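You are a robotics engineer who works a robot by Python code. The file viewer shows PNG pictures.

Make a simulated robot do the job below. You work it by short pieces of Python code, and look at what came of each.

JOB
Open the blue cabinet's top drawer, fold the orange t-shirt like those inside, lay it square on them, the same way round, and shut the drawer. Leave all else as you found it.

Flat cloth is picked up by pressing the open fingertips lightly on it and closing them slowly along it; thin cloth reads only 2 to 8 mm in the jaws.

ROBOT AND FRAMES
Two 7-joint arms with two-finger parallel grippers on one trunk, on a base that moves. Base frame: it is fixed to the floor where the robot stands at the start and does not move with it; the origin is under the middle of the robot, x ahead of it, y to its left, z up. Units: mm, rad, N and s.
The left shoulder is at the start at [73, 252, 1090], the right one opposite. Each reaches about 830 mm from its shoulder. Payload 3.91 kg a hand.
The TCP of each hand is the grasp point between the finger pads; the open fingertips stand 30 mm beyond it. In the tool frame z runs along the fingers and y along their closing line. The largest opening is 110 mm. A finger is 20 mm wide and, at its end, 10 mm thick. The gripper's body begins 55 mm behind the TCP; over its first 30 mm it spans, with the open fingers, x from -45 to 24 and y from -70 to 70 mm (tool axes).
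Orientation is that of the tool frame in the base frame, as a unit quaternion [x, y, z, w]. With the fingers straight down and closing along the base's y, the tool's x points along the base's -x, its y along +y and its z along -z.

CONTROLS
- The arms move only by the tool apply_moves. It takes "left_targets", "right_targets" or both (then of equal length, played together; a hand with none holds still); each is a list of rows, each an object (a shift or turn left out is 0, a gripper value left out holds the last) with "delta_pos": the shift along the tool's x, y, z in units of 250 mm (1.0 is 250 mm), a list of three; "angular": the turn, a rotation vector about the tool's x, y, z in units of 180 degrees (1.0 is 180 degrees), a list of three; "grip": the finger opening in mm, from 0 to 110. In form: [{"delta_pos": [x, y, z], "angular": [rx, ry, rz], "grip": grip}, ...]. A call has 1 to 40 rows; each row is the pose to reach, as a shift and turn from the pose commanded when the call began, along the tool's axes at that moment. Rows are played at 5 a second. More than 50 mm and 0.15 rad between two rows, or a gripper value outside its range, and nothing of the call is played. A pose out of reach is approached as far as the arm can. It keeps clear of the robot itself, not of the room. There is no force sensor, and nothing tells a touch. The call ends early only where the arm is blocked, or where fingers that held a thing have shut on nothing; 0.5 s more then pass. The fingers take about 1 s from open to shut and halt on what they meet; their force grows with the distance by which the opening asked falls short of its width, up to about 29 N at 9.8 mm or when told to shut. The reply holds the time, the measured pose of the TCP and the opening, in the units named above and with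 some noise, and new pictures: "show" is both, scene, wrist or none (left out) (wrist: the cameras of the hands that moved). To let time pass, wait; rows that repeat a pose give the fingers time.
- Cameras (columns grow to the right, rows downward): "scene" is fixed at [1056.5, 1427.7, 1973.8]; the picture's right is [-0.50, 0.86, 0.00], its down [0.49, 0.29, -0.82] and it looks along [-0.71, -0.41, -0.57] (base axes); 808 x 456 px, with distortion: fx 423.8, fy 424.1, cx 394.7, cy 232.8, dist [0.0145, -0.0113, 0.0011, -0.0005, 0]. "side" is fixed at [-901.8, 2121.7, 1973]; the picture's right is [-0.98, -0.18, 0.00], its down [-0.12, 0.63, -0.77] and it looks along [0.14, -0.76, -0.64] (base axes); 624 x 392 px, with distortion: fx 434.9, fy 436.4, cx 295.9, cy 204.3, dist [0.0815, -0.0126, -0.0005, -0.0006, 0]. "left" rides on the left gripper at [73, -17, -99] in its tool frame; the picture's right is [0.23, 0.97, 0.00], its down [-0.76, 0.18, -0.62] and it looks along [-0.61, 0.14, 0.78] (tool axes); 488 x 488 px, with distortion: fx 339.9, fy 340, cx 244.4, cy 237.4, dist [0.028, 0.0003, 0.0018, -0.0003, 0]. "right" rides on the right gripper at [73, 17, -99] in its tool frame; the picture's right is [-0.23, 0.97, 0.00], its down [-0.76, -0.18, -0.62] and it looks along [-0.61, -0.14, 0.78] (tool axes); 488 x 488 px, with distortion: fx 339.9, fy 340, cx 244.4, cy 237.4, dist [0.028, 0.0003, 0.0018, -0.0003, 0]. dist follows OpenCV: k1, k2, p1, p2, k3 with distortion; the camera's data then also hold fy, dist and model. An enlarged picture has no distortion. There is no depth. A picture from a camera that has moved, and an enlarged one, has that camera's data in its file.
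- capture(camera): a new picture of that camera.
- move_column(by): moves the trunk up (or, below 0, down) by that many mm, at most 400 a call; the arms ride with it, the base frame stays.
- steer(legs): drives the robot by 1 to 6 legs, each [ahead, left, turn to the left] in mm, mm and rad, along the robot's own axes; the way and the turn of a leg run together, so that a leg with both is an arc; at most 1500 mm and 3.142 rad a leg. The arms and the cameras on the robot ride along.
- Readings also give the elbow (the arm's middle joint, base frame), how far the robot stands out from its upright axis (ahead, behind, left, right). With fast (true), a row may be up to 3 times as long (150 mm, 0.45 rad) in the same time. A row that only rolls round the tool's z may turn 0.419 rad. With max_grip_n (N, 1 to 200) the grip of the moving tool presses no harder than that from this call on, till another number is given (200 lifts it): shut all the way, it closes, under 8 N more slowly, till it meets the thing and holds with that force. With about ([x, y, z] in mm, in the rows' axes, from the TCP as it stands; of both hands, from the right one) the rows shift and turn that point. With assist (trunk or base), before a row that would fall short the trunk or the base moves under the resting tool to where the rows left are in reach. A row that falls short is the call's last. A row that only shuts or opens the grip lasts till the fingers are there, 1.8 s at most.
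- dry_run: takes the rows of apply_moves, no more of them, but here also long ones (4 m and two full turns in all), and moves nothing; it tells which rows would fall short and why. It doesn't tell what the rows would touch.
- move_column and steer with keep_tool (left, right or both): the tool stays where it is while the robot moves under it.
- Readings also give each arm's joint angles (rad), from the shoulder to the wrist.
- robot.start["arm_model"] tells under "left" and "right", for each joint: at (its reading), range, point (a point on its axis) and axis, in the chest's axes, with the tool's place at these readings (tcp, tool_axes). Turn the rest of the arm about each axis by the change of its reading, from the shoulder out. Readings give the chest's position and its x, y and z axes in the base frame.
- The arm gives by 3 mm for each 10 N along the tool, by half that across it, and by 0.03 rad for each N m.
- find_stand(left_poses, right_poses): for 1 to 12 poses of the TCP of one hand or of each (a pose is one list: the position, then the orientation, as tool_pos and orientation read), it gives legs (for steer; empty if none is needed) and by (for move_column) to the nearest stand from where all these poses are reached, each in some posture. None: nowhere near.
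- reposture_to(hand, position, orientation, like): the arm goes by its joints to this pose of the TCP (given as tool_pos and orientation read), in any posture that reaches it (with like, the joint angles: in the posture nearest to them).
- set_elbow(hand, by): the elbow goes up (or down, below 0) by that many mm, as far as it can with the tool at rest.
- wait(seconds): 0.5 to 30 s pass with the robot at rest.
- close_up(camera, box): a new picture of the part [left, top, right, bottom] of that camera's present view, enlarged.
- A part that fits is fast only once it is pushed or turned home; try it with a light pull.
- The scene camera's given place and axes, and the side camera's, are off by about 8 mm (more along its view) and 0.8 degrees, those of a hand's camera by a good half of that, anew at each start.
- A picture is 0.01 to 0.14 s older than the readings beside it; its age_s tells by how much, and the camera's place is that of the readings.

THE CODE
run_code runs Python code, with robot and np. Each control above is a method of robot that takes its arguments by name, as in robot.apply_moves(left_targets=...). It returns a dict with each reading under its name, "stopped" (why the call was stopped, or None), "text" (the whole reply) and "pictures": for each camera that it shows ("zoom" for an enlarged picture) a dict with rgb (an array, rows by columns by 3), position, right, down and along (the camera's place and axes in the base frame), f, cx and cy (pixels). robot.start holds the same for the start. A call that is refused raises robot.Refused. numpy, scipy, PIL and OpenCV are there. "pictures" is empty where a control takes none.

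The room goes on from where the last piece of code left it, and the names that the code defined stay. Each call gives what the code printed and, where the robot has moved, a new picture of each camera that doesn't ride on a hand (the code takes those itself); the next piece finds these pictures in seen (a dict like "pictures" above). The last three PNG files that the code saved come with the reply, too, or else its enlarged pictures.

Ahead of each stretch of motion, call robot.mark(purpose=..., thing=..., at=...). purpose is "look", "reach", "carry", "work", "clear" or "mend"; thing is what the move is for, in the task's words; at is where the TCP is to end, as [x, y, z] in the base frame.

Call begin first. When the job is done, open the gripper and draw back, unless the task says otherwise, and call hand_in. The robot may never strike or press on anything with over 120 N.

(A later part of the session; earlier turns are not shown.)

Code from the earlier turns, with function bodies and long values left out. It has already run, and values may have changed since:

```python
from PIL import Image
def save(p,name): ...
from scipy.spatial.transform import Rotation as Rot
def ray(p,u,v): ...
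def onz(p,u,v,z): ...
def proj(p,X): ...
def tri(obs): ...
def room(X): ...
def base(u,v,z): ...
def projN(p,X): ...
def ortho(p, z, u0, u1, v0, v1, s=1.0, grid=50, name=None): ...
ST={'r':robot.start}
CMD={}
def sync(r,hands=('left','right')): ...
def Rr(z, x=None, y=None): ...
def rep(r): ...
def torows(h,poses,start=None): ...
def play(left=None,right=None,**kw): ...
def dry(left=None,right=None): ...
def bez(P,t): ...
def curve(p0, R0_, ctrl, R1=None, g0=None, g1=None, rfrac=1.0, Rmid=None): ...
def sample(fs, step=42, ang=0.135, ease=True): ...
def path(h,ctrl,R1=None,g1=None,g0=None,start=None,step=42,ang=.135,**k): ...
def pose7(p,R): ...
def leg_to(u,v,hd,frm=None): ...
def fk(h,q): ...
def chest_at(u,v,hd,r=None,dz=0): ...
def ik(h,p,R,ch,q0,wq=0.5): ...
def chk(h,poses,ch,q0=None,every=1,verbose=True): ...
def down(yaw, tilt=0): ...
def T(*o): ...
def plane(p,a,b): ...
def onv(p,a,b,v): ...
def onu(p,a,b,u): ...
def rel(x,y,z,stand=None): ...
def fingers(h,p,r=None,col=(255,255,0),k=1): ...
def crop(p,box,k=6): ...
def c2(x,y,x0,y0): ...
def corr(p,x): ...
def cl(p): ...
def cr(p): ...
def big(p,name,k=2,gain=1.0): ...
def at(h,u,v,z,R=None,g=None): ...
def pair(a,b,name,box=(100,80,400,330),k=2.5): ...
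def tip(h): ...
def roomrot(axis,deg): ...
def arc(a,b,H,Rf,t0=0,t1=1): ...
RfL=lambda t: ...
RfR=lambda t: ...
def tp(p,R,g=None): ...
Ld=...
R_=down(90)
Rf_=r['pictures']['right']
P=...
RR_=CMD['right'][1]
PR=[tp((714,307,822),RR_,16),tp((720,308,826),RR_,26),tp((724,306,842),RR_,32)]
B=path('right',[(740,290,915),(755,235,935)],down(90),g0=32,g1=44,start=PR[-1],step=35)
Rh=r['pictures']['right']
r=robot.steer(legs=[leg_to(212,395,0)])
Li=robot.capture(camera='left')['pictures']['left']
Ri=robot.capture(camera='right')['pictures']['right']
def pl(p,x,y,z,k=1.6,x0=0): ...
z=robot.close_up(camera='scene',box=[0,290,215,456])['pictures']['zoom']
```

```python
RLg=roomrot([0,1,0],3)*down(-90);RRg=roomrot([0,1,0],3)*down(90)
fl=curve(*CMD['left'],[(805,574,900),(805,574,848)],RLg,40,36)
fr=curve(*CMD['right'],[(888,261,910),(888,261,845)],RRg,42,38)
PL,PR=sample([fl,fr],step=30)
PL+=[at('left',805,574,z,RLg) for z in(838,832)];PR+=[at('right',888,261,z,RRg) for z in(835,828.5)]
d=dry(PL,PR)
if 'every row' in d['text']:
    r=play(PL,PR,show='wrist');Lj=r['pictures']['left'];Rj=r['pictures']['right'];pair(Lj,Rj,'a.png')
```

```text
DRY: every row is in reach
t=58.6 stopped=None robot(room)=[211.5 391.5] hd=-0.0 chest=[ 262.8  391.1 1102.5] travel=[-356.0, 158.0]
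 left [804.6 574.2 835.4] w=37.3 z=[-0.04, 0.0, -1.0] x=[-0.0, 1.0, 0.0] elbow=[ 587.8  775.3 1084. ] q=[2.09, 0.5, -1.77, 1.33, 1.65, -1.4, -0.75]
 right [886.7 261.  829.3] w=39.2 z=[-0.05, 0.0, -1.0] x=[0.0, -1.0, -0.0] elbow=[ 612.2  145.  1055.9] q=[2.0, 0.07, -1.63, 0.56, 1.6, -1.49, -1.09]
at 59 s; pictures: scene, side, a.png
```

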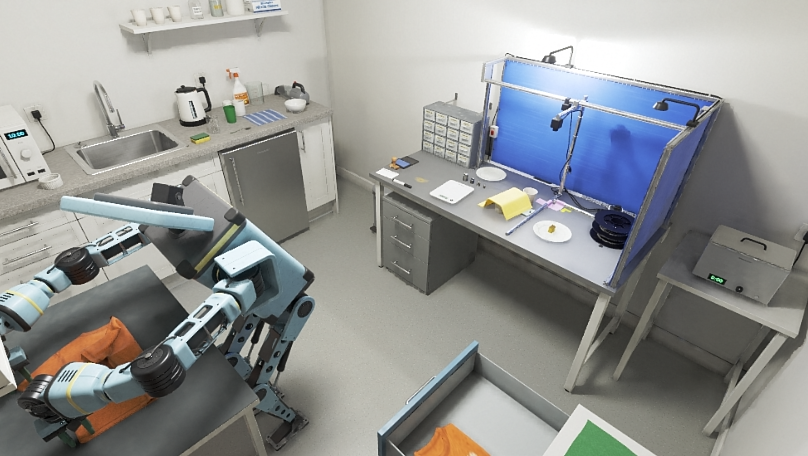

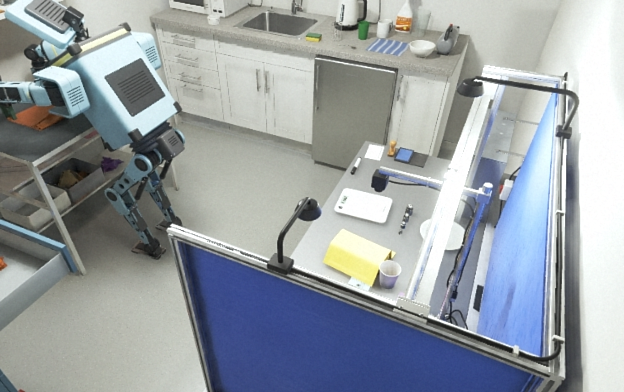

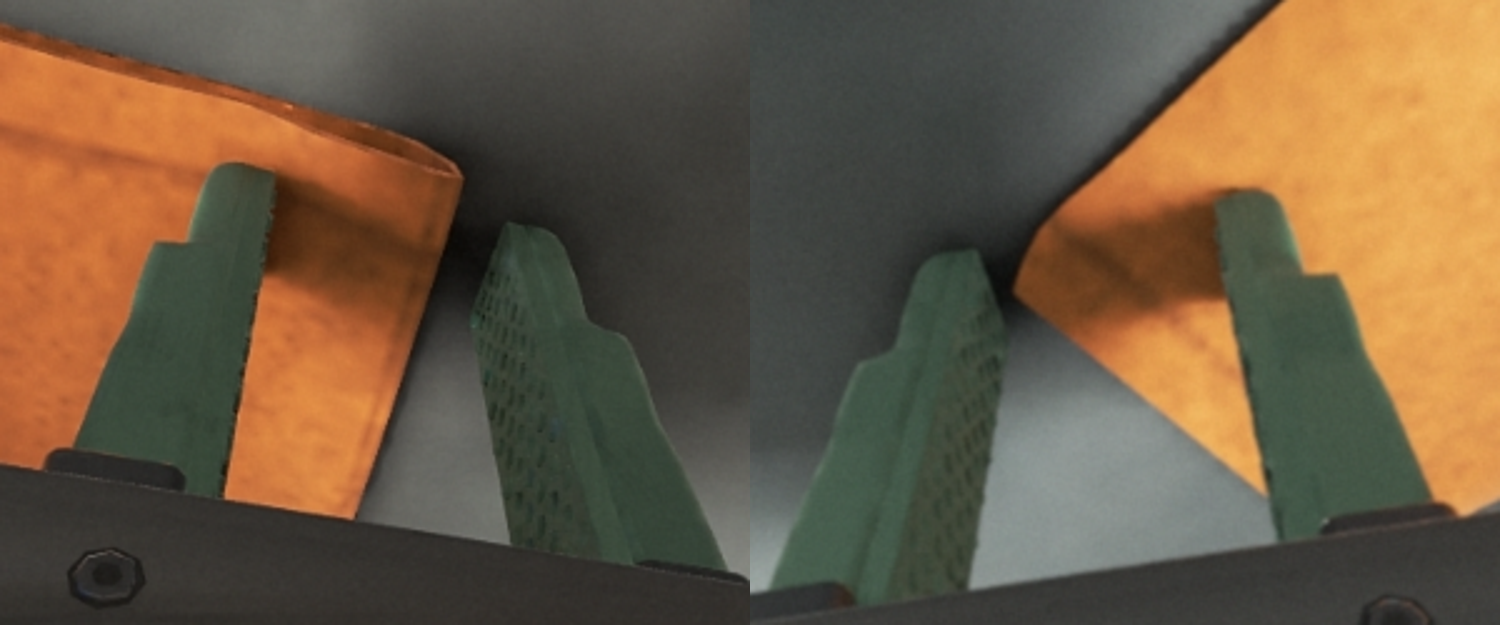

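```python
robot.mark(purpose='work',thing="orange t-shirt, fold far side in",at=base(670,574,850).tolist())
gs=[None,31,25,19,13,0,0]
fs=[0,.15,.33,.5,.66,1,1]
PL=[at('left',805-12*f,574,831.5,g=g) for g,f in zip(gs,fs)]
PR=[at('right',888-14*f,261,825.5,g=g) for g,f in zip(gs,fs)]
r=play(PL,PR,show='wrist');Lk=r['pictures']['left'];Rk=r['pictures']['right'];pair(Lk,Rk,'a.png')
```

```text
t=60.2 stopped=None robot(room)=[211.6 391.5] hd=-0.0 chest=[ 263.1  391.2 1102.4] travel=[-356.0, 158.0]
 left [794.3 573.4 835.8] w=4.2 z=[-0.04, 0.0, -1.0] x=[-0.0, 1.0, 0.0] elbow=[ 584.7  782.  1084.7] q=[2.09, 0.52, -1.77, 1.38, 1.64, -1.4, -0.71]
 right [874.  261.1 829.3] w=2.6 z=[-0.05, -0.0, -1.0] x=[0.0, -1.0, 0.0] elbow=[ 612.5  120.5 1057. ] q=[2.0, 0.15, -1.63, 0.72, 1.59, -1.49, -1.0]
at 60 s; pictures: scene, side, a.png
```

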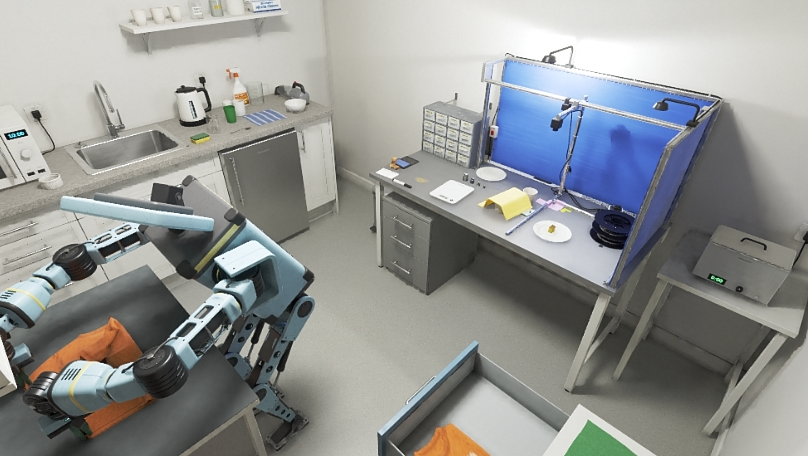

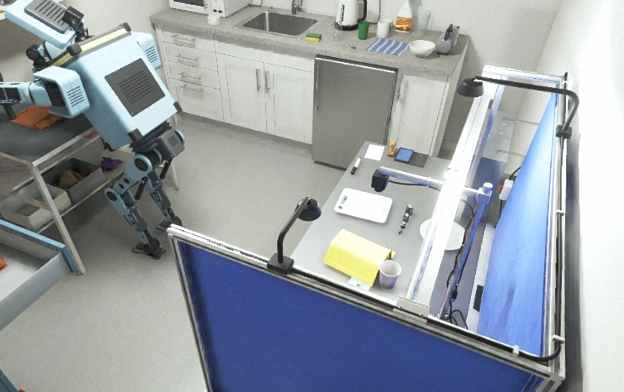

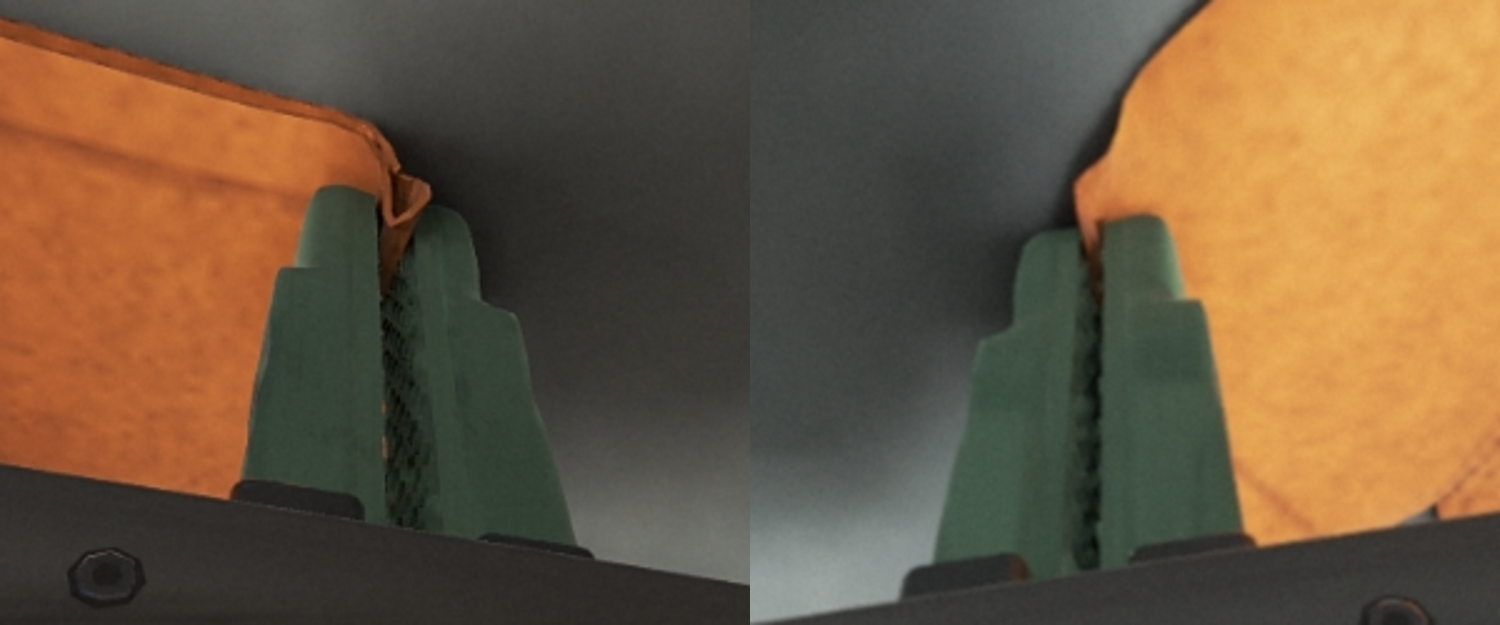

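```python
aL=np.array([793,574,805.]);bL=np.array([689,575,821.])
aR=np.array([872.5,261,799.5]);bR=np.array([614,260,828.])
RfL=lambda t: roomrot([0,1,0],3-41*t)*down(-90)
RfR=lambda t: roomrot([0,1,0],3-41*t)*down(90)
PL,PR=sample([arc(aL,bL,38,RfL),arc(aR,bR,106,RfR)],step=20,ang=.1)
d=dry(PL,PR)
if 'every row' in d['text']:
    r=play(PL,PR,show='wrist');Ll=r['pictures']['left'];Rl=r['pictures']['right'];pair(Ll,Rl,'a.png',box=(0,0,488,340),k=1.6)
    z=robot.close_up(camera='scene',box=[0,290,215,456])['pictures']['zoom'];save(z,'b.png')
    a=ortho(cl(Ll),810,520,820,380,640,s=2,grid=25,name='t1.png');b=ortho(cr(Rl),810,520,820,130,430,s=2,grid=25,name='t2.png')
    Image.fromarray(np.hstack([np.array(Image.open('t1.png')),np.array(Image.open('t2.png'))])).save('c.png')
    import os;os.remove('t1.png');os.remove('t2.png')
```

```text
DRY: right hand would fall short: row 19, 20 (row 19: joint 4 at its end (1 is at the shoulder); short by 20.0 mm and 0.035 rad; the last pose is in reach with the trunk moved by 50.0 mm; with assist the robot looks for a place from which the rows are in reach)
at 60 s; pictures: scene, side
```

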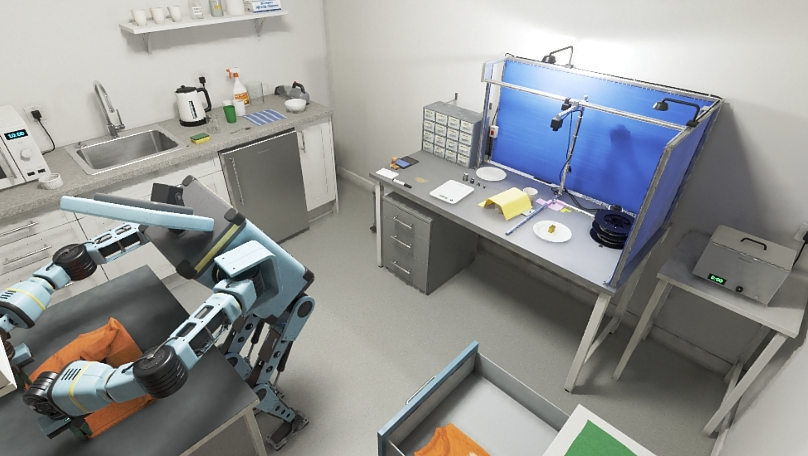

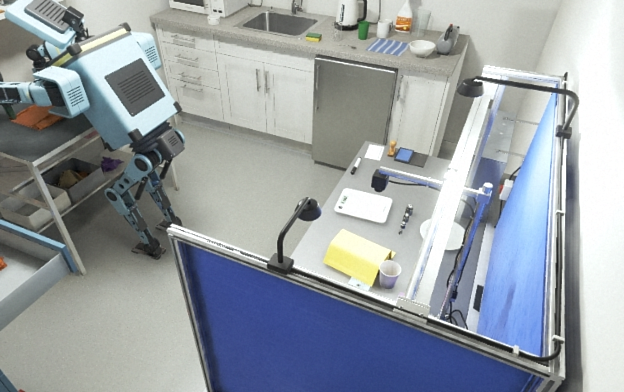

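```python
import os
def hcat(names,out):
    Image.fromarray(np.hstack([np.array(Image.open(n)) for n in names])).save(out)
    for n in names: os.remove(n)
RfR=lambda t: roomrot([0,1,0],3-23*t)*down(90)
PL,PR=sample([arc(aL,bL,38,RfL),arc(aR,bR,106,RfR)],step=20,ang=.1)
d=dry(PL,PR)
if 'every row' in d['text']:
    r=play(PL,PR,show='wrist');Ll=r['pictures']['left'];Rl=r['pictures']['right'];pair(Ll,Rl,'a.png',box=(0,0,488,340),k=1.6)
    z=robot.close_up(camera='scene',box=[0,290,215,456])['pictures']['zoom'];save(z,'b.png')
    a=ortho(cl(Ll),810,520,820,380,640,s=2,grid=25,name='t1.png');b=ortho(cr(Rl),810,520,820,130,430,s=2,grid=25,name='t2.png');hcat(['t1.png','t2.png'],'c.png')
```

```text
DRY: every row is in reach
t=64.6 stopped=None robot(room)=[211.5 391.5] hd=-0.0 chest=[ 263.8  391.2 1100.9] travel=[-356.0, 158.0]
 left [670.2 575.  844.6] w=2.6 z=[0.62, 0.0, -0.79] x=[-0.0, 1.0, -0.0] elbow=[ 525.4  870.8 1079.9] q=[2.1, 0.83, -1.94, 2.37, 0.62, -1.37, 0.17]
 right [603.4 260.1 857.2] w=2.6 z=[0.34, 0.0, -0.94] x=[0.0, -1.0, -0.0] elbow=[ 560.6  -44.1 1087. ] q=[2.11, 0.67, -1.79, 2.4, 1.07, -1.48, 0.21]
at 65 s; pictures: scene, side, a.png, b.png, c.png
```

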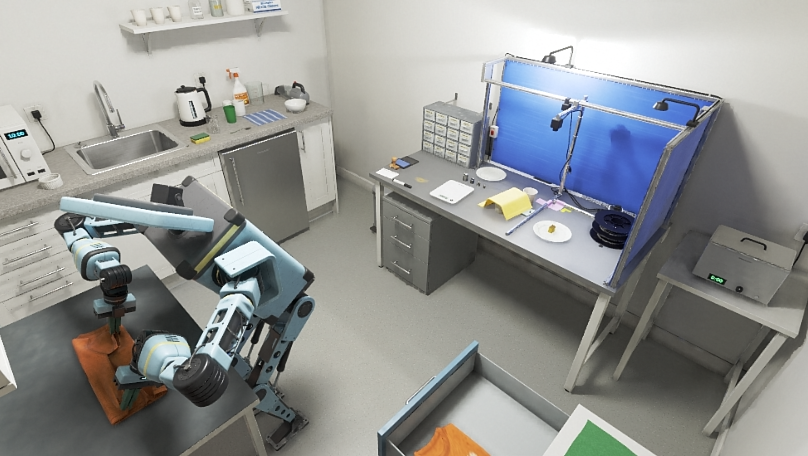

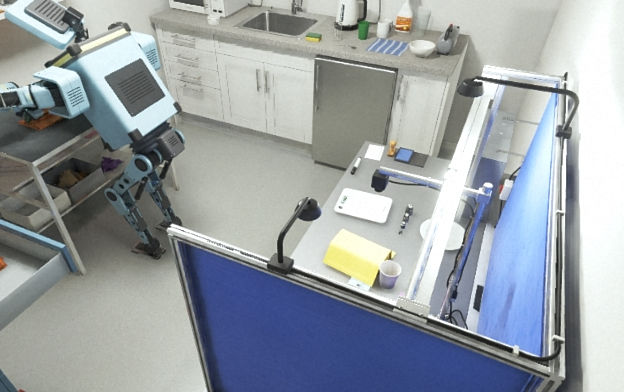

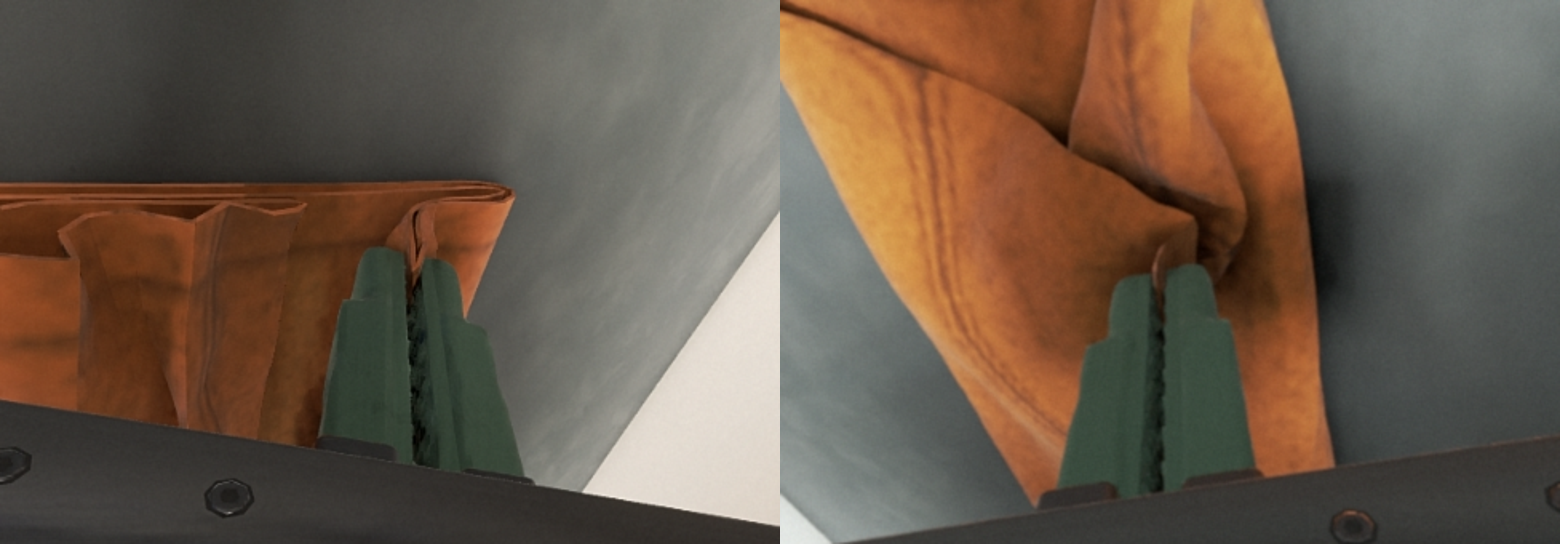

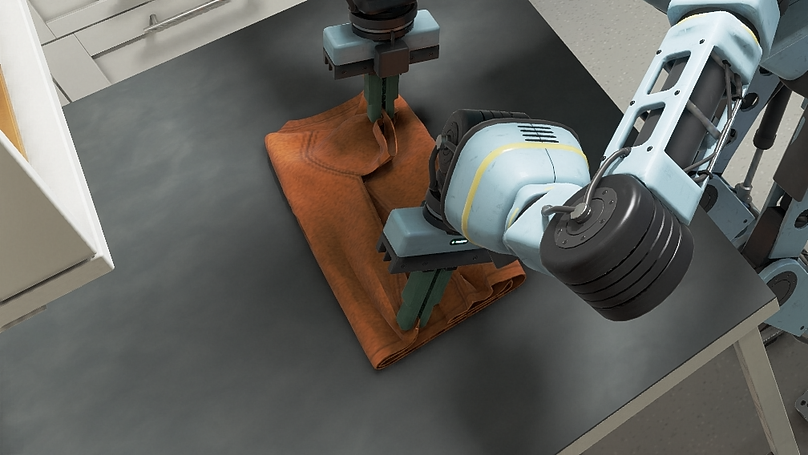

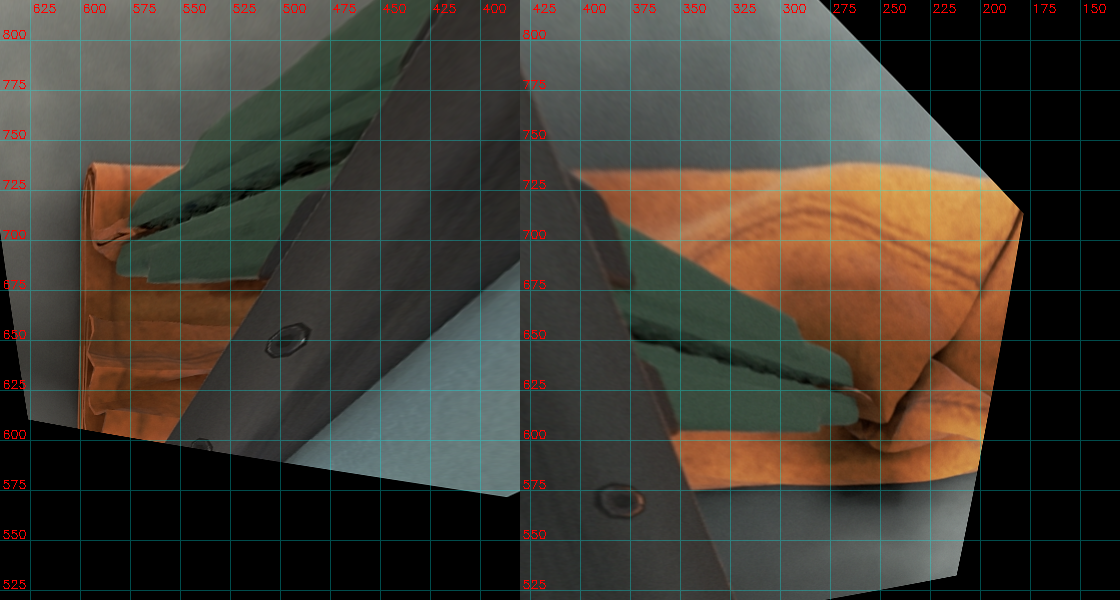

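```python
robot.mark(purpose='clear',thing="orange t-shirt, far side",at=base(660,575,930).tolist())
RL_=CMD['left'][1];RR_=CMD['right'][1]
PL=[tp((683,575,823),RL_,16),tp((675,575,828),RL_,28),tp((666,575,842),RL_,36)]
PR=[tp((609,260,828),RR_,16),tp((605,260,834),RR_,28),tp((602,260,848),RR_,36)]
fl=curve(PL[-1][0],RL_,[(645,580,910),(690,600,950)],down(-90),36,40)
fr=curve(PR[-1][0],RR_,[(595,250,920),(600,230,960)],down(90),36,40)
A,B=sample([fl,fr],step=35)
d=dry(PL+A,PR+B)
if 'every row' in d['text']:
    r=play(PL+A,PR+B,show='wrist');Lm=r['pictures']['left'];Rm=r['pictures']['right'];pair(Lm,Rm,'a.png',box=(0,0,488,340),k=1.6)
    z=robot.close_up(camera='scene',box=[50,300,190,440])['pictures']['zoom'];save(z,'b.png')
    a=ortho(cl(Lm),810,520,820,330,640,s=2,grid=25,name='t1.png');b=ortho(cr(Rm),810,520,820,130,450,s=2,grid=25,name='t2.png');hcat(['t1.png','t2.png'],'c.png')
```

```text
DRY: every row is in reach
t=67.0 stopped=None robot(room)=[211.5 391.5] hd=-0.0 chest=[ 263.6  391.2 1101.4] travel=[-356.0, 158.0]
 left [690.2 599.6 951. ] w=38.6 z=[0.0, 0.0, -1.0] x=[0.0, 1.0, 0.0] elbow=[ 527.5  862.  1145.9] q=[2.34, 0.8, -1.72, 1.93, 1.73, -1.54, -0.46]
 right [598.7 229.8 961.1] w=39.2 z=[0.0, -0.0, -1.0] x=[0.0, -1.0, 0.0] elbow=[ 535.7  -71.4 1140. ] q=[2.29, 0.77, -1.58, 2.23, 1.75, -1.59, -0.11]
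at 67 s; pictures: scene, side, a.png, b.png, c.png
```

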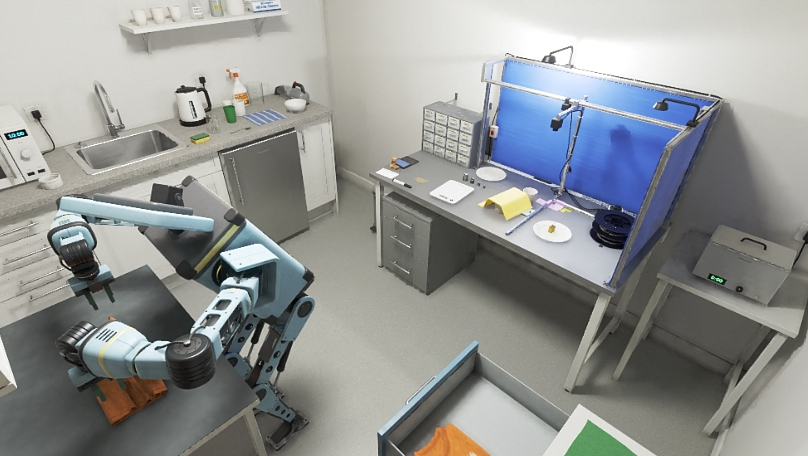

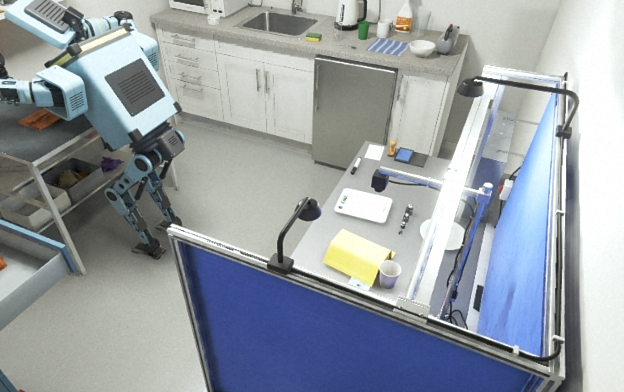

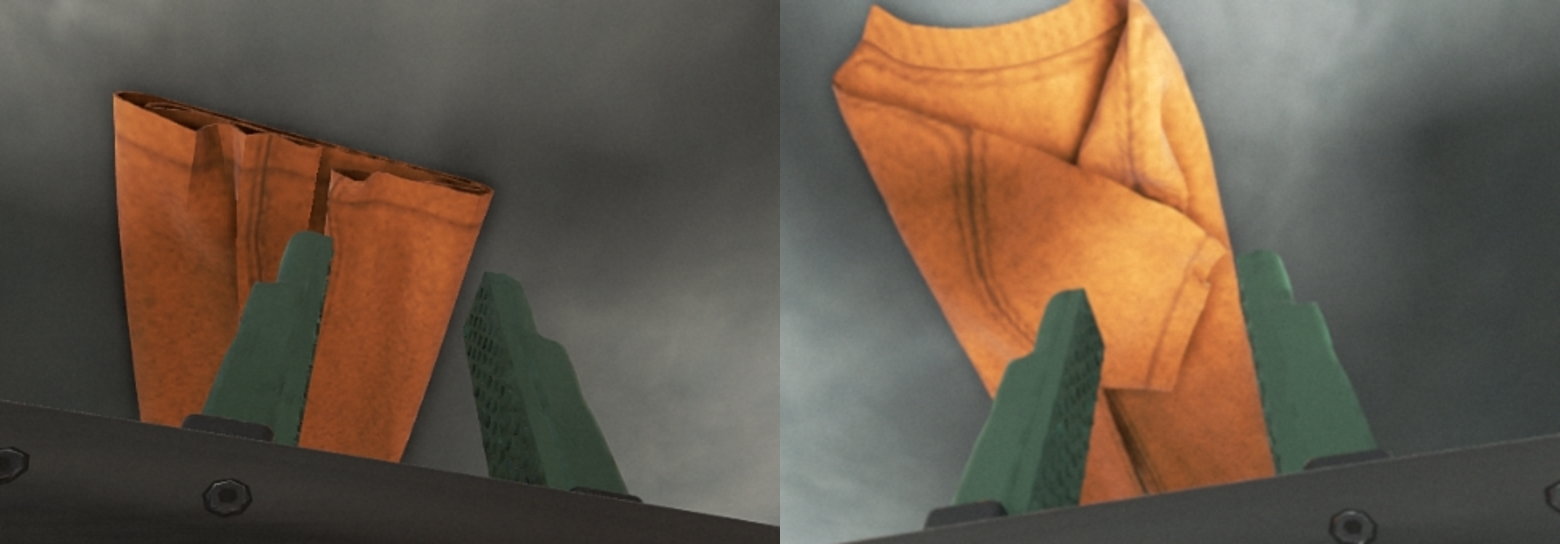

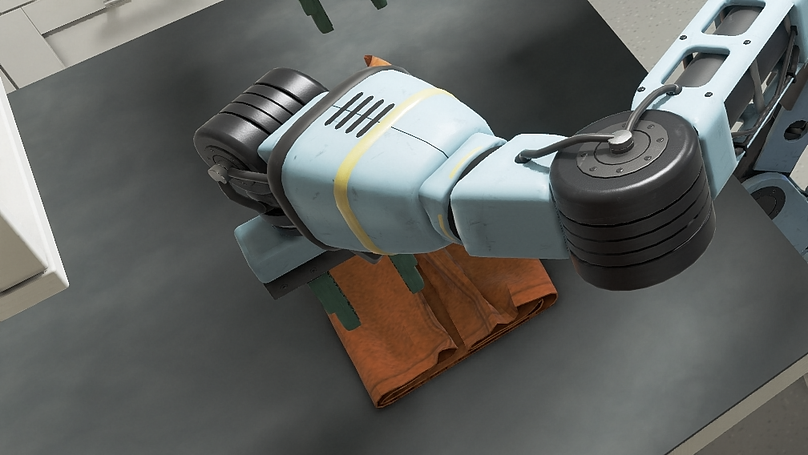

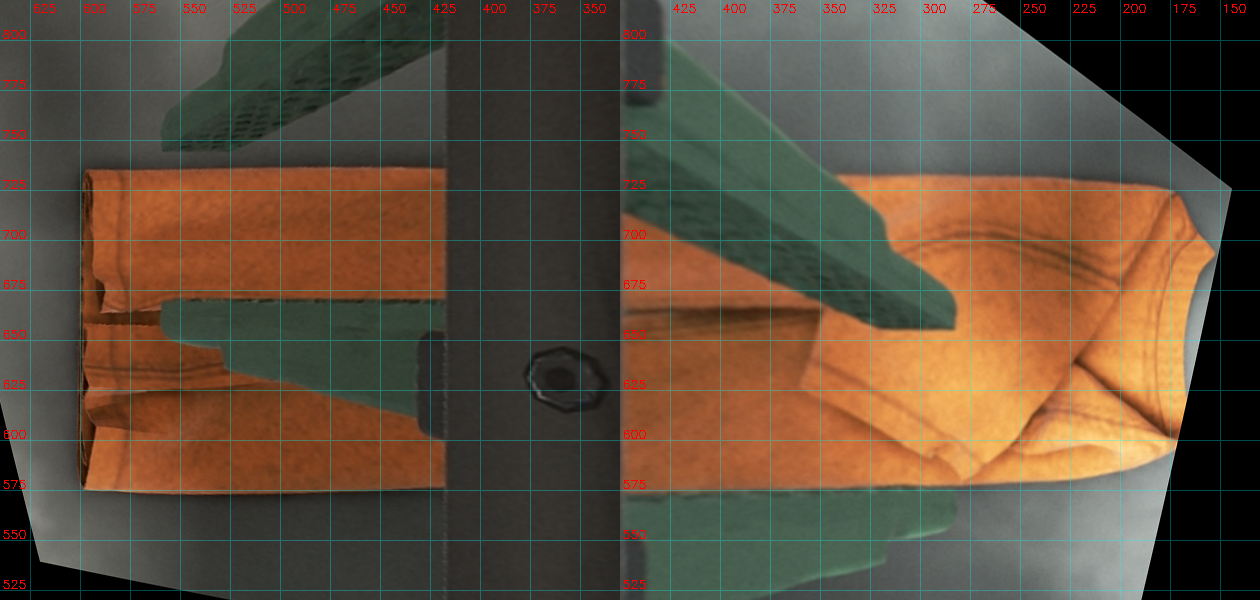

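```python
def RLh(a,b=7): return roomrot([1,0,0],a)*roomrot([0,1,0],b)*down(180)
def RRh(a,b=-10): return roomrot([1,0,0],a)*roomrot([0,1,0],b)*down(0)
def hemarc(u,Rf,z0):
    f=arc((u,572,z0),(u,196,z0+22),165,lambda t:Rf(-6+20*t));return [f(t) for t in np.linspace(0,1,7)]
for st in [(185,405,-20),(190,400,-18)]:
    ch=chest_at(*st);print(st)
    chk('left',[tp((711,585,805),RLh(-6))]+hemarc(711,RLh,805)+[tp((711,170,805),RLh(10))],ch,np.array([2.2,.8,-1.7,2,1.7,-1.5,-1.7]))
    chk('right',[tp((598,585,800),RRh(-6))]+hemarc(598,RRh,800)+[tp((598,170,800),RRh(10))],ch,np.array([2.1,.1,-1.6,1,1.5,-1.5,.5]))
```

```text
(185, 405, -20)
0 [714.7 588.1 834.6] err 0.0 [2.09, 1.24, -1.77, 1.96, 1.65, -1.35, -2.11] elb [ 568.3  858.1 1083.8]
1 [714.7 575.1 834.6] err 0.0 [2.09, 1.21, -1.77, 1.95, 1.65, -1.34, -2.08] elb [ 576.1  850.3 1083.6]
2 [714.7 538.8 919.3] err 0.0 [2.25, 1.1, -1.7, 1.96, 1.76, -1.55, -1.95] elb [ 599.   823.1 1113.2]
3 [714.7 469.8 983.6] err 0.0 [2.35, 0.86, -1.66, 1.84, 1.87, -1.67, -1.81] elb [ 634.4  757.4 1148.3]
4 [ 714.7  381.9 1010.7] err 0.0 [2.38, 0.57, -1.65, 1.62, 1.92, -1.73, -1.73] elb [ 657.1  665.4 1171.5]
5 [714.7 294.  993.5] err 0.0 [2.34, 0.28, -1.67, 1.34, 1.91, -1.74, -1.72] elb [ 657.8  567.7 1167.2]
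6 [714.7 225.  936.7] err 0.0 [2.24, 0.02, -1.73, 1.02, 1.85, -1.72, -1.79] elb [ 638.6  482.1 1134.1]
7 [714.7 188.8 855.9] err 0.0 [2.09, -0.21, -1.81, 0.67, 1.79, -1.69, -1.91] elb [ 603.8  417.9 1081.2]
8 [714.7 164.8 834.3] err 0.0 [2.04, -0.29, -1.81, 0.51, 1.78, -1.62, -1.99] elb [ 585.2  396.6 1064.5]
0 [592.8 588.1 829.4] err 101.2 [1.76, -0.37, -1.57, 1.47, 1.04, -1.56, 1.44] elb [480.1 187.4 992.4]
1 [592.8 575.1 829.4] err 90.5 [1.77, -0.37, -1.57, 1.46, 1.05, -1.58, 1.44] elb [480.7 187.1 994.3]
2 [592.8 538.8 914. ] err 53.1 [2.14, -0.37, -1.57, 1.47, 1.42, -1.5, 1.49] elb [ 495.7  181.7 1102.7]
3 [592.8 469.8 978.4] err 0.0 [2.24, -0.33, -1.46, 1.46, 1.52, -1.62, 1.44] elb [ 494.   167.5 1137. ]
4 [ 592.8  381.9 1005.5] err 0.0 [2.23, -0.04, -1.39, 1.71, 1.56, -1.63, 1.41] elb [ 486.8   73.6 1139.9]
5 [592.8 294.1 988.2] err 0.0 [2.15, 0.24, -1.37, 1.89, 1.55, -1.59, 1.32] elb [ 456.8  -14.7 1114.9]
6 [592.8 225.1 931.5] err 0.0 [2.03, 0.47, -1.41, 1.99, 1.47, -1.47, 1.18] elb [ 413.   -77.6 1072.8]
7 [592.8 188.9 850.7] err 0.0 [1.87, 0.59, -1.49, 1.99, 1.35, -1.31, 1.06] elb [ 377.  -104.9 1027. ]
8 [592.8 164.9 829.1] err 0.0 [1.86, 0.62, -1.53, 1.97, 1.3, -1.32, 1.02] elb [ 369.5 -110.3 1023.8]
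(190, 400, -18)
0 [714.7 588.1 834.6] err 0.0 [2.09, 1.2, -1.77, 1.95, 1.65, -1.35, -2.11] elb [ 566.8  857.3 1083.4]
1 [714.7 575.1 834.6] err 0.0 [2.09, 1.17, -1.77, 1.94, 1.65, -1.34, -2.08] elb [ 574.5  849.5 1083.2]
2 [714.7 538.8 919.3] err 0.0 [2.24, 1.06, -1.7, 1.95, 1.77, -1.54, -1.95] elb [ 597.2  822.2 1114.3]
3 [714.7 469.8 983.6] err 0.0 [2.35, 0.82, -1.65, 1.83, 1.88, -1.67, -1.82] elb [ 632.   756.6 1149.9]
4 [ 714.7  381.9 1010.7] err 0.0 [2.38, 0.53, -1.64, 1.61, 1.92, -1.72, -1.74] elb [ 654.4  664.7 1172.8]
5 [714.7 294.  993.5] err 0.0 [2.34, 0.24, -1.67, 1.33, 1.91, -1.74, -1.73] elb [ 654.9  567.  1168. ]
6 [714.7 225.  936.7] err 0.0 [2.25, -0.02, -1.73, 1.01, 1.86, -1.72, -1.8] elb [ 635.5  481.  1134.3]
7 [714.7 188.8 855.9] err 0.0 [2.09, -0.25, -1.82, 0.65, 1.79, -1.69, -1.93] elb [ 599.7  415.9 1080.6]
8 [714.7 164.8 834.3] err 0.0 [2.03, -0.34, -1.82, 0.48, 1.78, -1.62, -2.01] elb [ 579.7  393.5 1063.5]
0 [592.8 588.1 829.4] err 94.9 [1.77, -0.37, -1.57, 1.46, 1.05, -1.58, 1.47] elb [493.2 192.6 994.5]
1 [592.8 575.1 829.4] err 84.1 [1.78, -0.37, -1.57, 1.46, 1.06, -1.59, 1.47] elb [493.7 192.4 996.1]
2 [592.8 538.8 914. ] err 46.4 [2.14, -0.37, -1.57, 1.47, 1.42, -1.52, 1.52] elb [ 508.3  187.7 1102.9]
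3 [592.8 469.8 978.4] err 0.0 [2.24, -0.3, -1.46, 1.5, 1.52, -1.63, 1.49] elb [ 508.   164.8 1136.7]
4 [ 592.8  381.9 1005.5] err 0.0 [2.23, -0.02, -1.38, 1.75, 1.56, -1.64, 1.46] elb [ 501.5   70.5 1139.4]
5 [592.8 294.1 988.2] err 0.0 [2.15, 0.27, -1.37, 1.94, 1.55, -1.59, 1.37] elb [ 471.5  -19.4 1114.1]
6 [592.8 225.1 931.5] err 0.0 [2.02, 0.51, -1.41, 2.04, 1.47, -1.48, 1.23] elb [ 426.1  -84.3 1072. ]
7 [592.8 188.9 850.7] err 0.0 [1.86, 0.64, -1.48, 2.04, 1.33, -1.31, 1.1] elb [ 388.3 -112.9 1026.8]
8 [592.8 164.9 829.1] err 0.0 [1.85, 0.67, -1.53, 2.03, 1.28, -1.32, 1.07] elb [ 380.4 -118.4 1023.7]
at 67 s; pictures: none, as the robot has not moved
```

```python
def armpts(h,q,ch):
    C,A=ch;P,M,pts=fk(h,q);X=[pts[3],pts[5],P-M[:,2]*85];X=[C+A@x for x in X]
    return np.vstack([np.linspace(X[0],X[1],14),np.linspace(X[1],X[2],6)])
def both(PLs,PRs,st,qL,qR,dz=0):
    ch=chest_at(*st,dz=dz)
    for a,b in zip(PLs,PRs):
        qL,eL,elL=ik('left',a[0],a[1],ch,qL);qR,eR,elR=ik('right',b[0],b[1],ch,qR)
        A_,B_=armpts('left',qL,ch),armpts('right',qR,ch);D=np.linalg.norm(A_[:,None]-B_[None],axis=2)
        print(room(a[0]),'eL %.0f eR %.0f'%(eL,eR),'gap %.0f fore %.0f'%(D.min(),D[:14,:15].min()),np.round(qL,2).tolist(),np.round(qR,2).tolist())
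    return qL,qR
for hd,u0,vA in [(-10,180,545),(-15,170,560)]:
    print(hd)
    seqA=[(585,0,-6),(540,100,-2),(480,155,2)];seqB=[(290,155,6),(196,22,12),(168,0,8)]
    qL,qR=both([tp((711,v,805+z),RLh(a)) for v,z,a in seqA],[tp((598,v,800+z),RRh(a)) for v,z,a in seqA],(u0,vA,hd),np.array([2.2,.8,-1.7,2,1.7,-1.5,-1.7]),np.array([2.1,.1,-1.6,1,1.5,-1.5,1.5]))
    qL,qR=both([tp((711,v,805+z),RLh(a)) for v,z,a in seqB],[tp((598,v,800+z),RRh(a)) for v,z,a in seqB],(u0,vA-190,hd),qL,qR)
```

```text
-10
[714.7 588.1 834.6] eL 0 eR 0 gap 147 fore 163 [2.05, 0.58, -1.7, 1.63, 1.67, -1.36, -1.94] [2.05, -0.15, -1.75, 1.61, 1.34, -1.51, 1.61]
[714.7 541.  934.8] eL 0 eR 0 gap 147 fore 165 [2.21, 0.42, -1.64, 1.53, 1.8, -1.56, -1.87] [2.19, 0.05, -1.58, 1.81, 1.48, -1.59, 1.58]
[714.7 479.  989.8] eL 0 eR 0 gap 147 fore 164 [2.3, 0.19, -1.61, 1.28, 1.87, -1.69, -1.86] [2.24, 0.27, -1.46, 1.95, 1.58, -1.61, 1.51]
[714.7 286.9 989.6] eL 0 eR 0 gap 147 fore 164 [2.31, 0.14, -1.63, 1.23, 1.86, -1.75, -1.86] [2.22, 0.31, -1.44, 1.98, 1.57, -1.56, 1.5]
[714.7 189.8 856.1] eL 0 eR 0 gap 147 fore 150 [2.08, -0.32, -1.78, 0.61, 1.74, -1.68, -2.04] [1.96, 0.67, -1.6, 2.13, 1.3, -1.28, 1.32]
[714.7 163.9 834.5] eL 4 eR 0 gap 145 fore 146 [1.97, -0.37, -1.57, 0.5, 1.51, -1.66, -2.08] [1.94, 0.71, -1.64, 2.12, 1.25, -1.3, 1.28]
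-15
[714.7 588.1 834.6] eL 0 eR 0 gap 147 fore 165 [2.05, 0.66, -1.71, 1.66, 1.67, -1.35, -1.91] [2.05, -0.2, -1.75, 1.54, 1.34, -1.49, 1.5]
[714.7 541.  934.8] eL 0 eR 0 gap 147 fore 167 [2.22, 0.51, -1.64, 1.56, 1.8, -1.55, -1.83] [2.19, -0.01, -1.58, 1.73, 1.48, -1.57, 1.47]
[714.7 479.  989.8] eL 0 eR 0 gap 147 fore 167 [2.3, 0.27, -1.62, 1.32, 1.87, -1.69, -1.82] [2.24, 0.2, -1.47, 1.85, 1.57, -1.59, 1.39]
[714.7 286.9 989.6] eL 0 eR 0 gap 147 fore 166 [2.31, 0.22, -1.64, 1.26, 1.87, -1.74, -1.83] [2.21, 0.25, -1.45, 1.88, 1.57, -1.55, 1.39]
[714.7 189.8 856.1] eL 0 eR 0 gap 147 fore 155 [2.08, -0.22, -1.78, 0.66, 1.75, -1.67, -1.99] [1.96, 0.58, -1.59, 2.01, 1.34, -1.28, 1.2]
[714.7 163.9 834.5] eL 0 eR 0 gap 147 fore 147 [2.03, -0.32, -1.78, 0.48, 1.74, -1.6, -2.07] [1.95, 0.61, -1.63, 2.0, 1.29, -1.29, 1.17]
at 67 s; pictures: none, as the robot has not moved
```

```python
robot.mark(purpose='reach',thing="orange t-shirt, hem corners",at=base(711,585,835).tolist())
r=robot.steer(legs=[leg_to(170,545,-15)]);sync(r);rep(r)
fl=curve(*CMD['left'],[(730,600,945),tuple(room(tp((711,586,865),RLh(-6))[0]))],RLh(-6),40,42,rfrac=.85)
fr=curve(*CMD['right'],[(540,480,960),tuple(room(tp((598,586,860),RRh(-6))[0]))],RRh(-6),40,42,rfrac=.85)
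PL,PR=sample([fl,fr])
d=dry(PL,PR)
if 'every row' in d['text']:
    r=play(PL,PR,show='wrist');Ln=r['pictures']['left'];Rn=r['pictures']['right'];pair(Ln,Rn,'a.png',box=(0,0,488,340),k=1.6)
    a=ortho(cl(Ln),808,520,820,430,700,s=2,grid=25,name='t1.png');b=ortho(cr(Rn),804,520,820,430,700,s=2,grid=25,name='t2.png');hcat(['t1.png','t2.png'],'c.png')
```

```text
t=69.2 stopped=None robot(room)=[167.7 541.6] hd=-15.2 chest=[ 221.   527.1 1101.2] travel=[-355.0, 159.0]
 left [687.3 616.1 950.2] w=38.6 z=[0.0, -0.0, -1.0] x=[0.27, 0.96, 0.0] elbow=[ 599.5  911.1 1151. ] q=[2.36, 0.8, -1.75, 1.93, 1.74, -1.52, -0.46]
 right [502.1 283.3 960.9] w=39.2 z=[-0.0, 0.0, -1.0] x=[-0.26, -0.97, -0.0] elbow=[ 360.7    8.6 1138.9] q=[2.29, 0.77, -1.57, 2.23, 1.76, -1.59, -0.12]
DRY: every row is in reach
t=72.4 stopped=None robot(room)=[167.7 541.8] hd=-15.2 chest=[ 221.2  526.9 1101. ] travel=[-355.0, 159.0]
 left [714.6 588.9 893.7] w=41.6 z=[-0.12, -0.1, -0.99] x=[0.99, -0.01, -0.12] elbow=[ 614.2  890.1 1104. ] q=[2.16, 0.74, -1.68, 1.73, 1.76, -1.44, -1.9]
 right [593.3 588.3 888.6] w=42.2 z=[0.17, -0.1, -0.98] x=[-0.99, -0.02, -0.17] elbow=[ 503.9  305.8 1097. ] q=[2.13, -0.26, -1.64, 1.5, 1.42, -1.59, 1.48]
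at 72 s; pictures: scene, side, a.png, c.png
```

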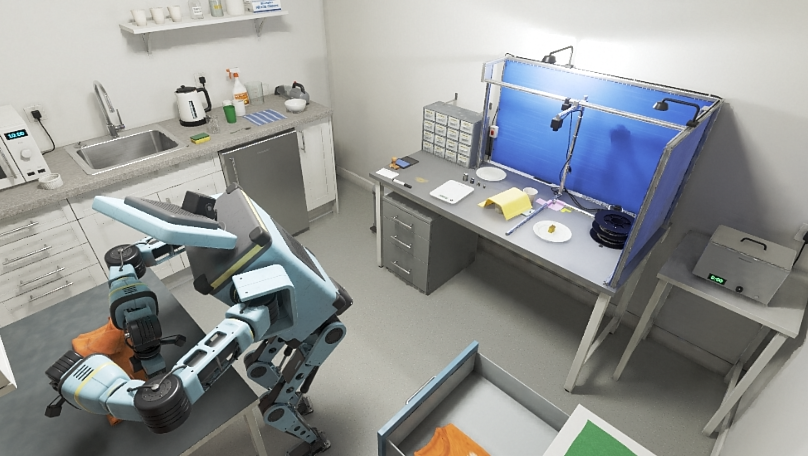

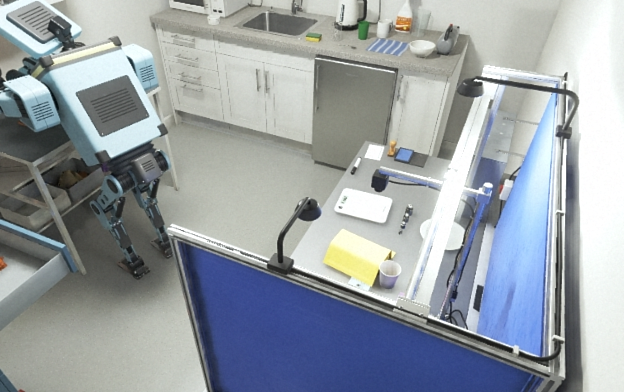

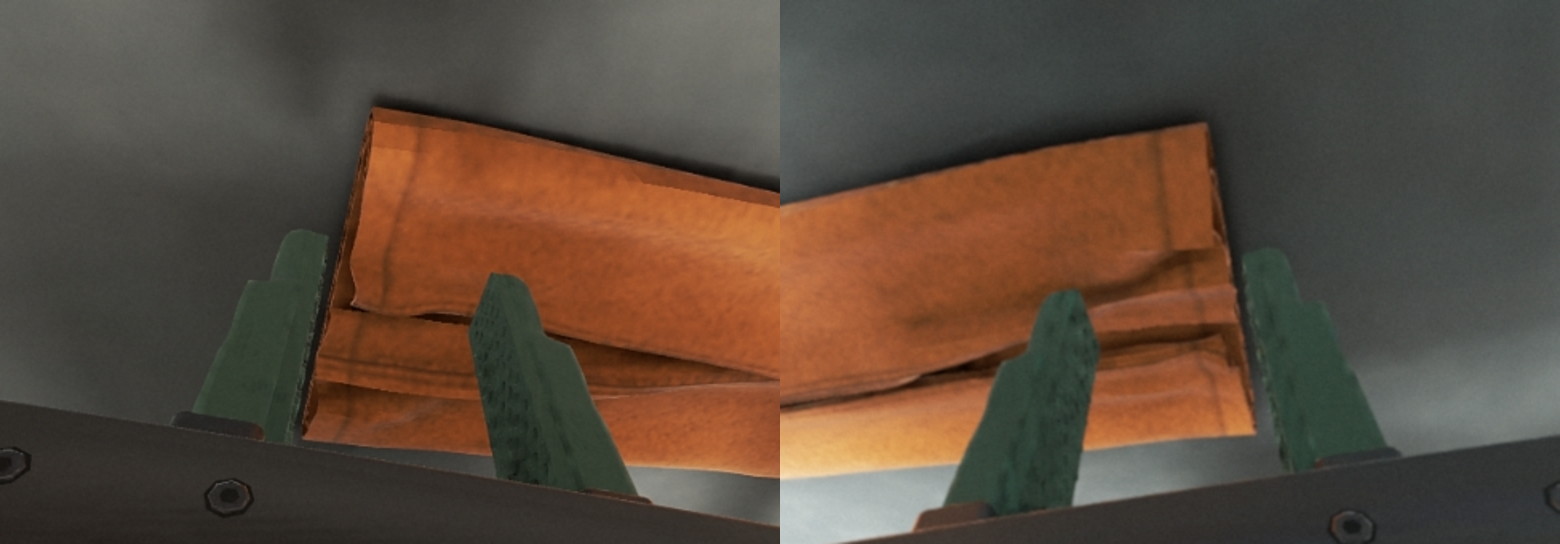

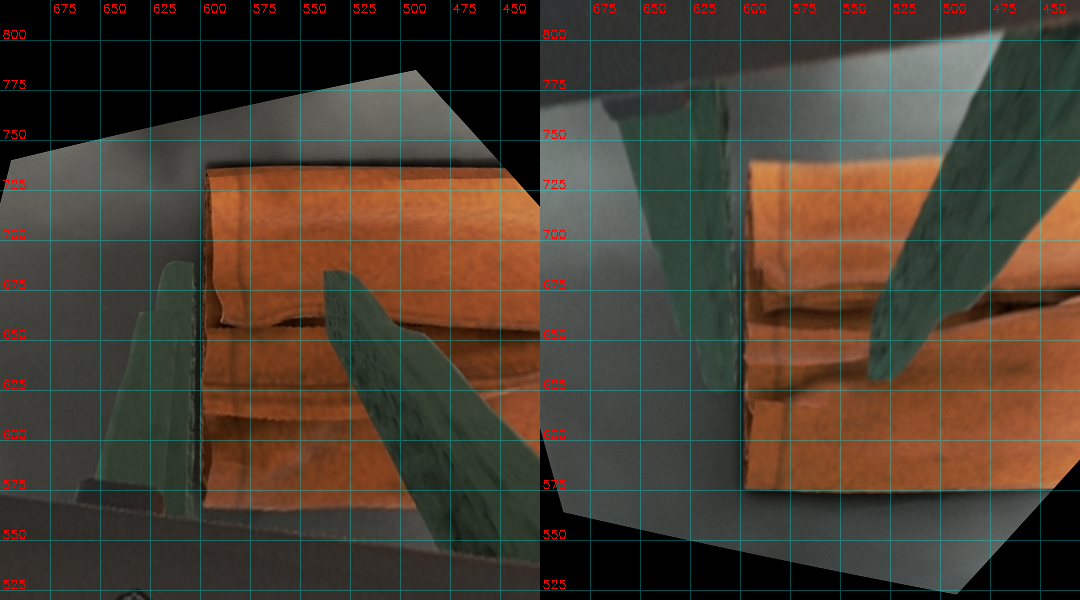

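```python
PL=[tp((711,586,z),RLh(-6)) for z in(845,825,812,804)];PR=[tp((598,586,z),RRh(-6)) for z in(841,821,808,800)]
r=play(PL,PR,show='wrist');Lo=r['pictures']['left'];Ro=r['pictures']['right'];pair(Lo,Ro,'a.png')
def mtip(h):
    r=ST['r'];return room(np.array(r[h+'_tool_pos'])+Rot.from_quat(r[h+'_orientation']).apply([0,0,30]))
print(mtip('left'),mtip('right'))
```

```text
t=73.5 stopped=None robot(room)=[167.6 541.8] hd=-15.2 chest=[ 219.5  526.9 1101.5] travel=[-355.0, 159.0]
 left [714.5 589.1 837.6] w=41.8 z=[-0.12, -0.1, -0.99] x=[0.99, -0.01, -0.12] elbow=[ 615.1  887.  1074.9] q=[2.06, 0.73, -1.71, 1.71, 1.66, -1.35, -1.92]
 right [592.2 588.7 832.5] w=41.8 z=[0.17, -0.1, -0.98] x=[-0.99, -0.02, -0.17] elbow=[ 502.2  308.3 1063.1] q=[2.03, -0.26, -1.73, 1.47, 1.33, -1.52, 1.49]
[711.  586.1 808. ] [597.4 585.7 803.1]
at 74 s; pictures: scene, side, a.png
```

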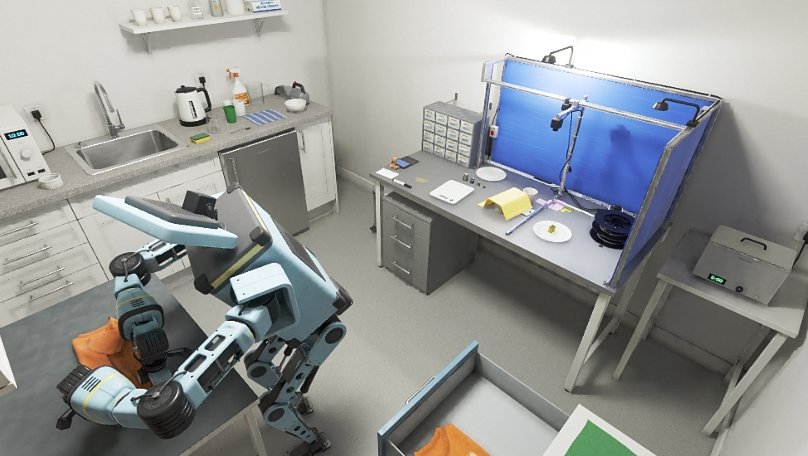

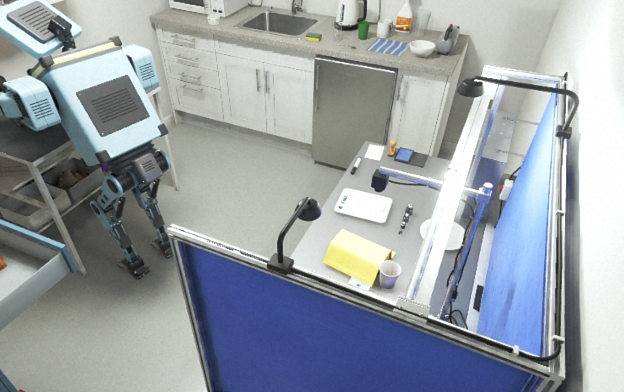

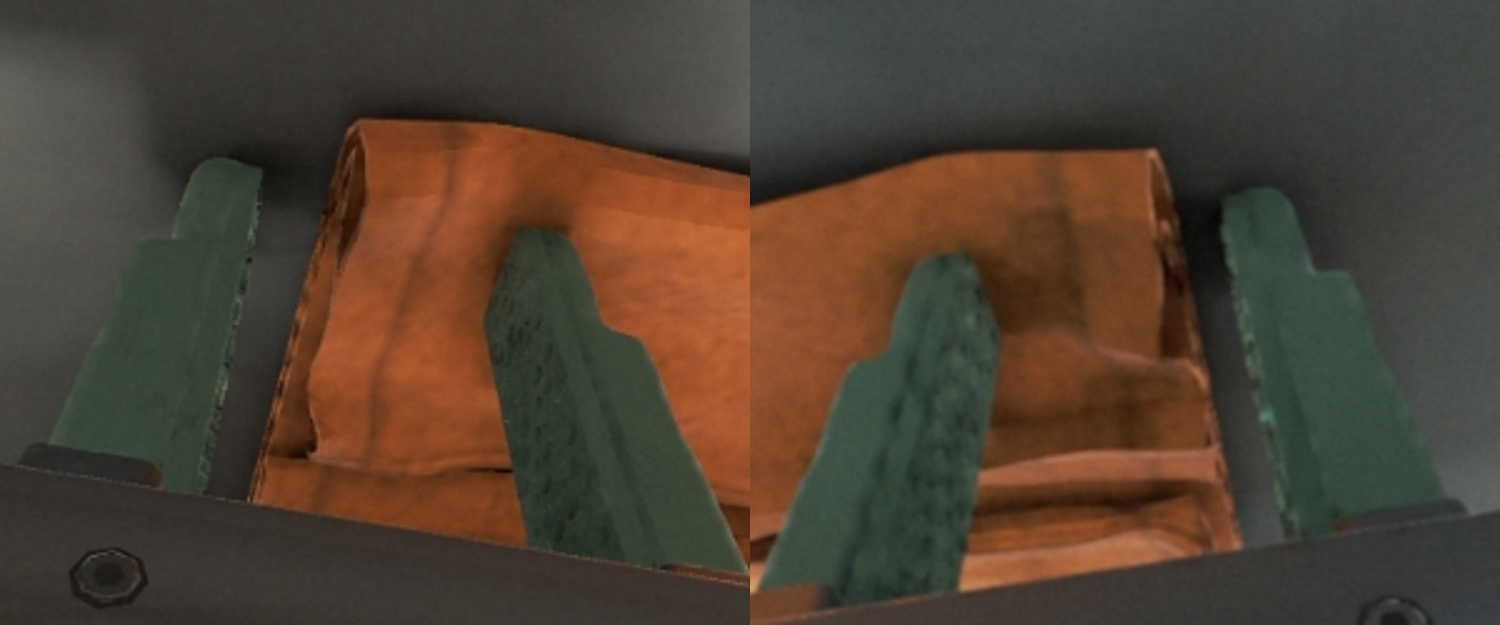

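```python
robot.mark(purpose='work',thing="orange t-shirt, fold hem up to the shoulders",at=base(711,195,855).tolist())
gs=[36,30,24,18,13,0,0]
fs=[.15,.3,.45,.6,.72,1,1]
PL=[tp((711,586-15*f,804-1.5*f),RLh(-6),g) for g,f in zip(gs,fs)]
PR=[tp((598,586-15*f,799.5-1.5*f),RRh(-6),g) for g,f in zip(gs,fs)]
r=play(PL,PR,show='wrist');Lp=r['pictures']['left'];Rp=r['pictures']['right'];pair(Lp,Rp,'a.png');print(mtip('left'),mtip('right'))
```

```text
t=75.3 stopped=None robot(room)=[167.7 541.9] hd=-15.1 chest=[ 219.6  528.  1101.9] travel=[-355.0, 159.0]
 left [714.3 575.7 837.3] w=5.4 z=[-0.12, -0.11, -0.99] x=[0.99, -0.01, -0.12] elbow=[ 619.2  875.  1078. ] q=[2.07, 0.69, -1.72, 1.68, 1.68, -1.34, -1.91]
 right [592.1 576.6 831.8] w=5.0 z=[0.18, -0.09, -0.98] x=[-0.98, -0.02, -0.17] elbow=[ 503.9  294.6 1067. ] q=[2.04, -0.22, -1.74, 1.52, 1.33, -1.49, 1.49]
[710.7 572.5 807.7] [597.3 573.8 802.4]
at 75 s; pictures: scene, side, a.png
```

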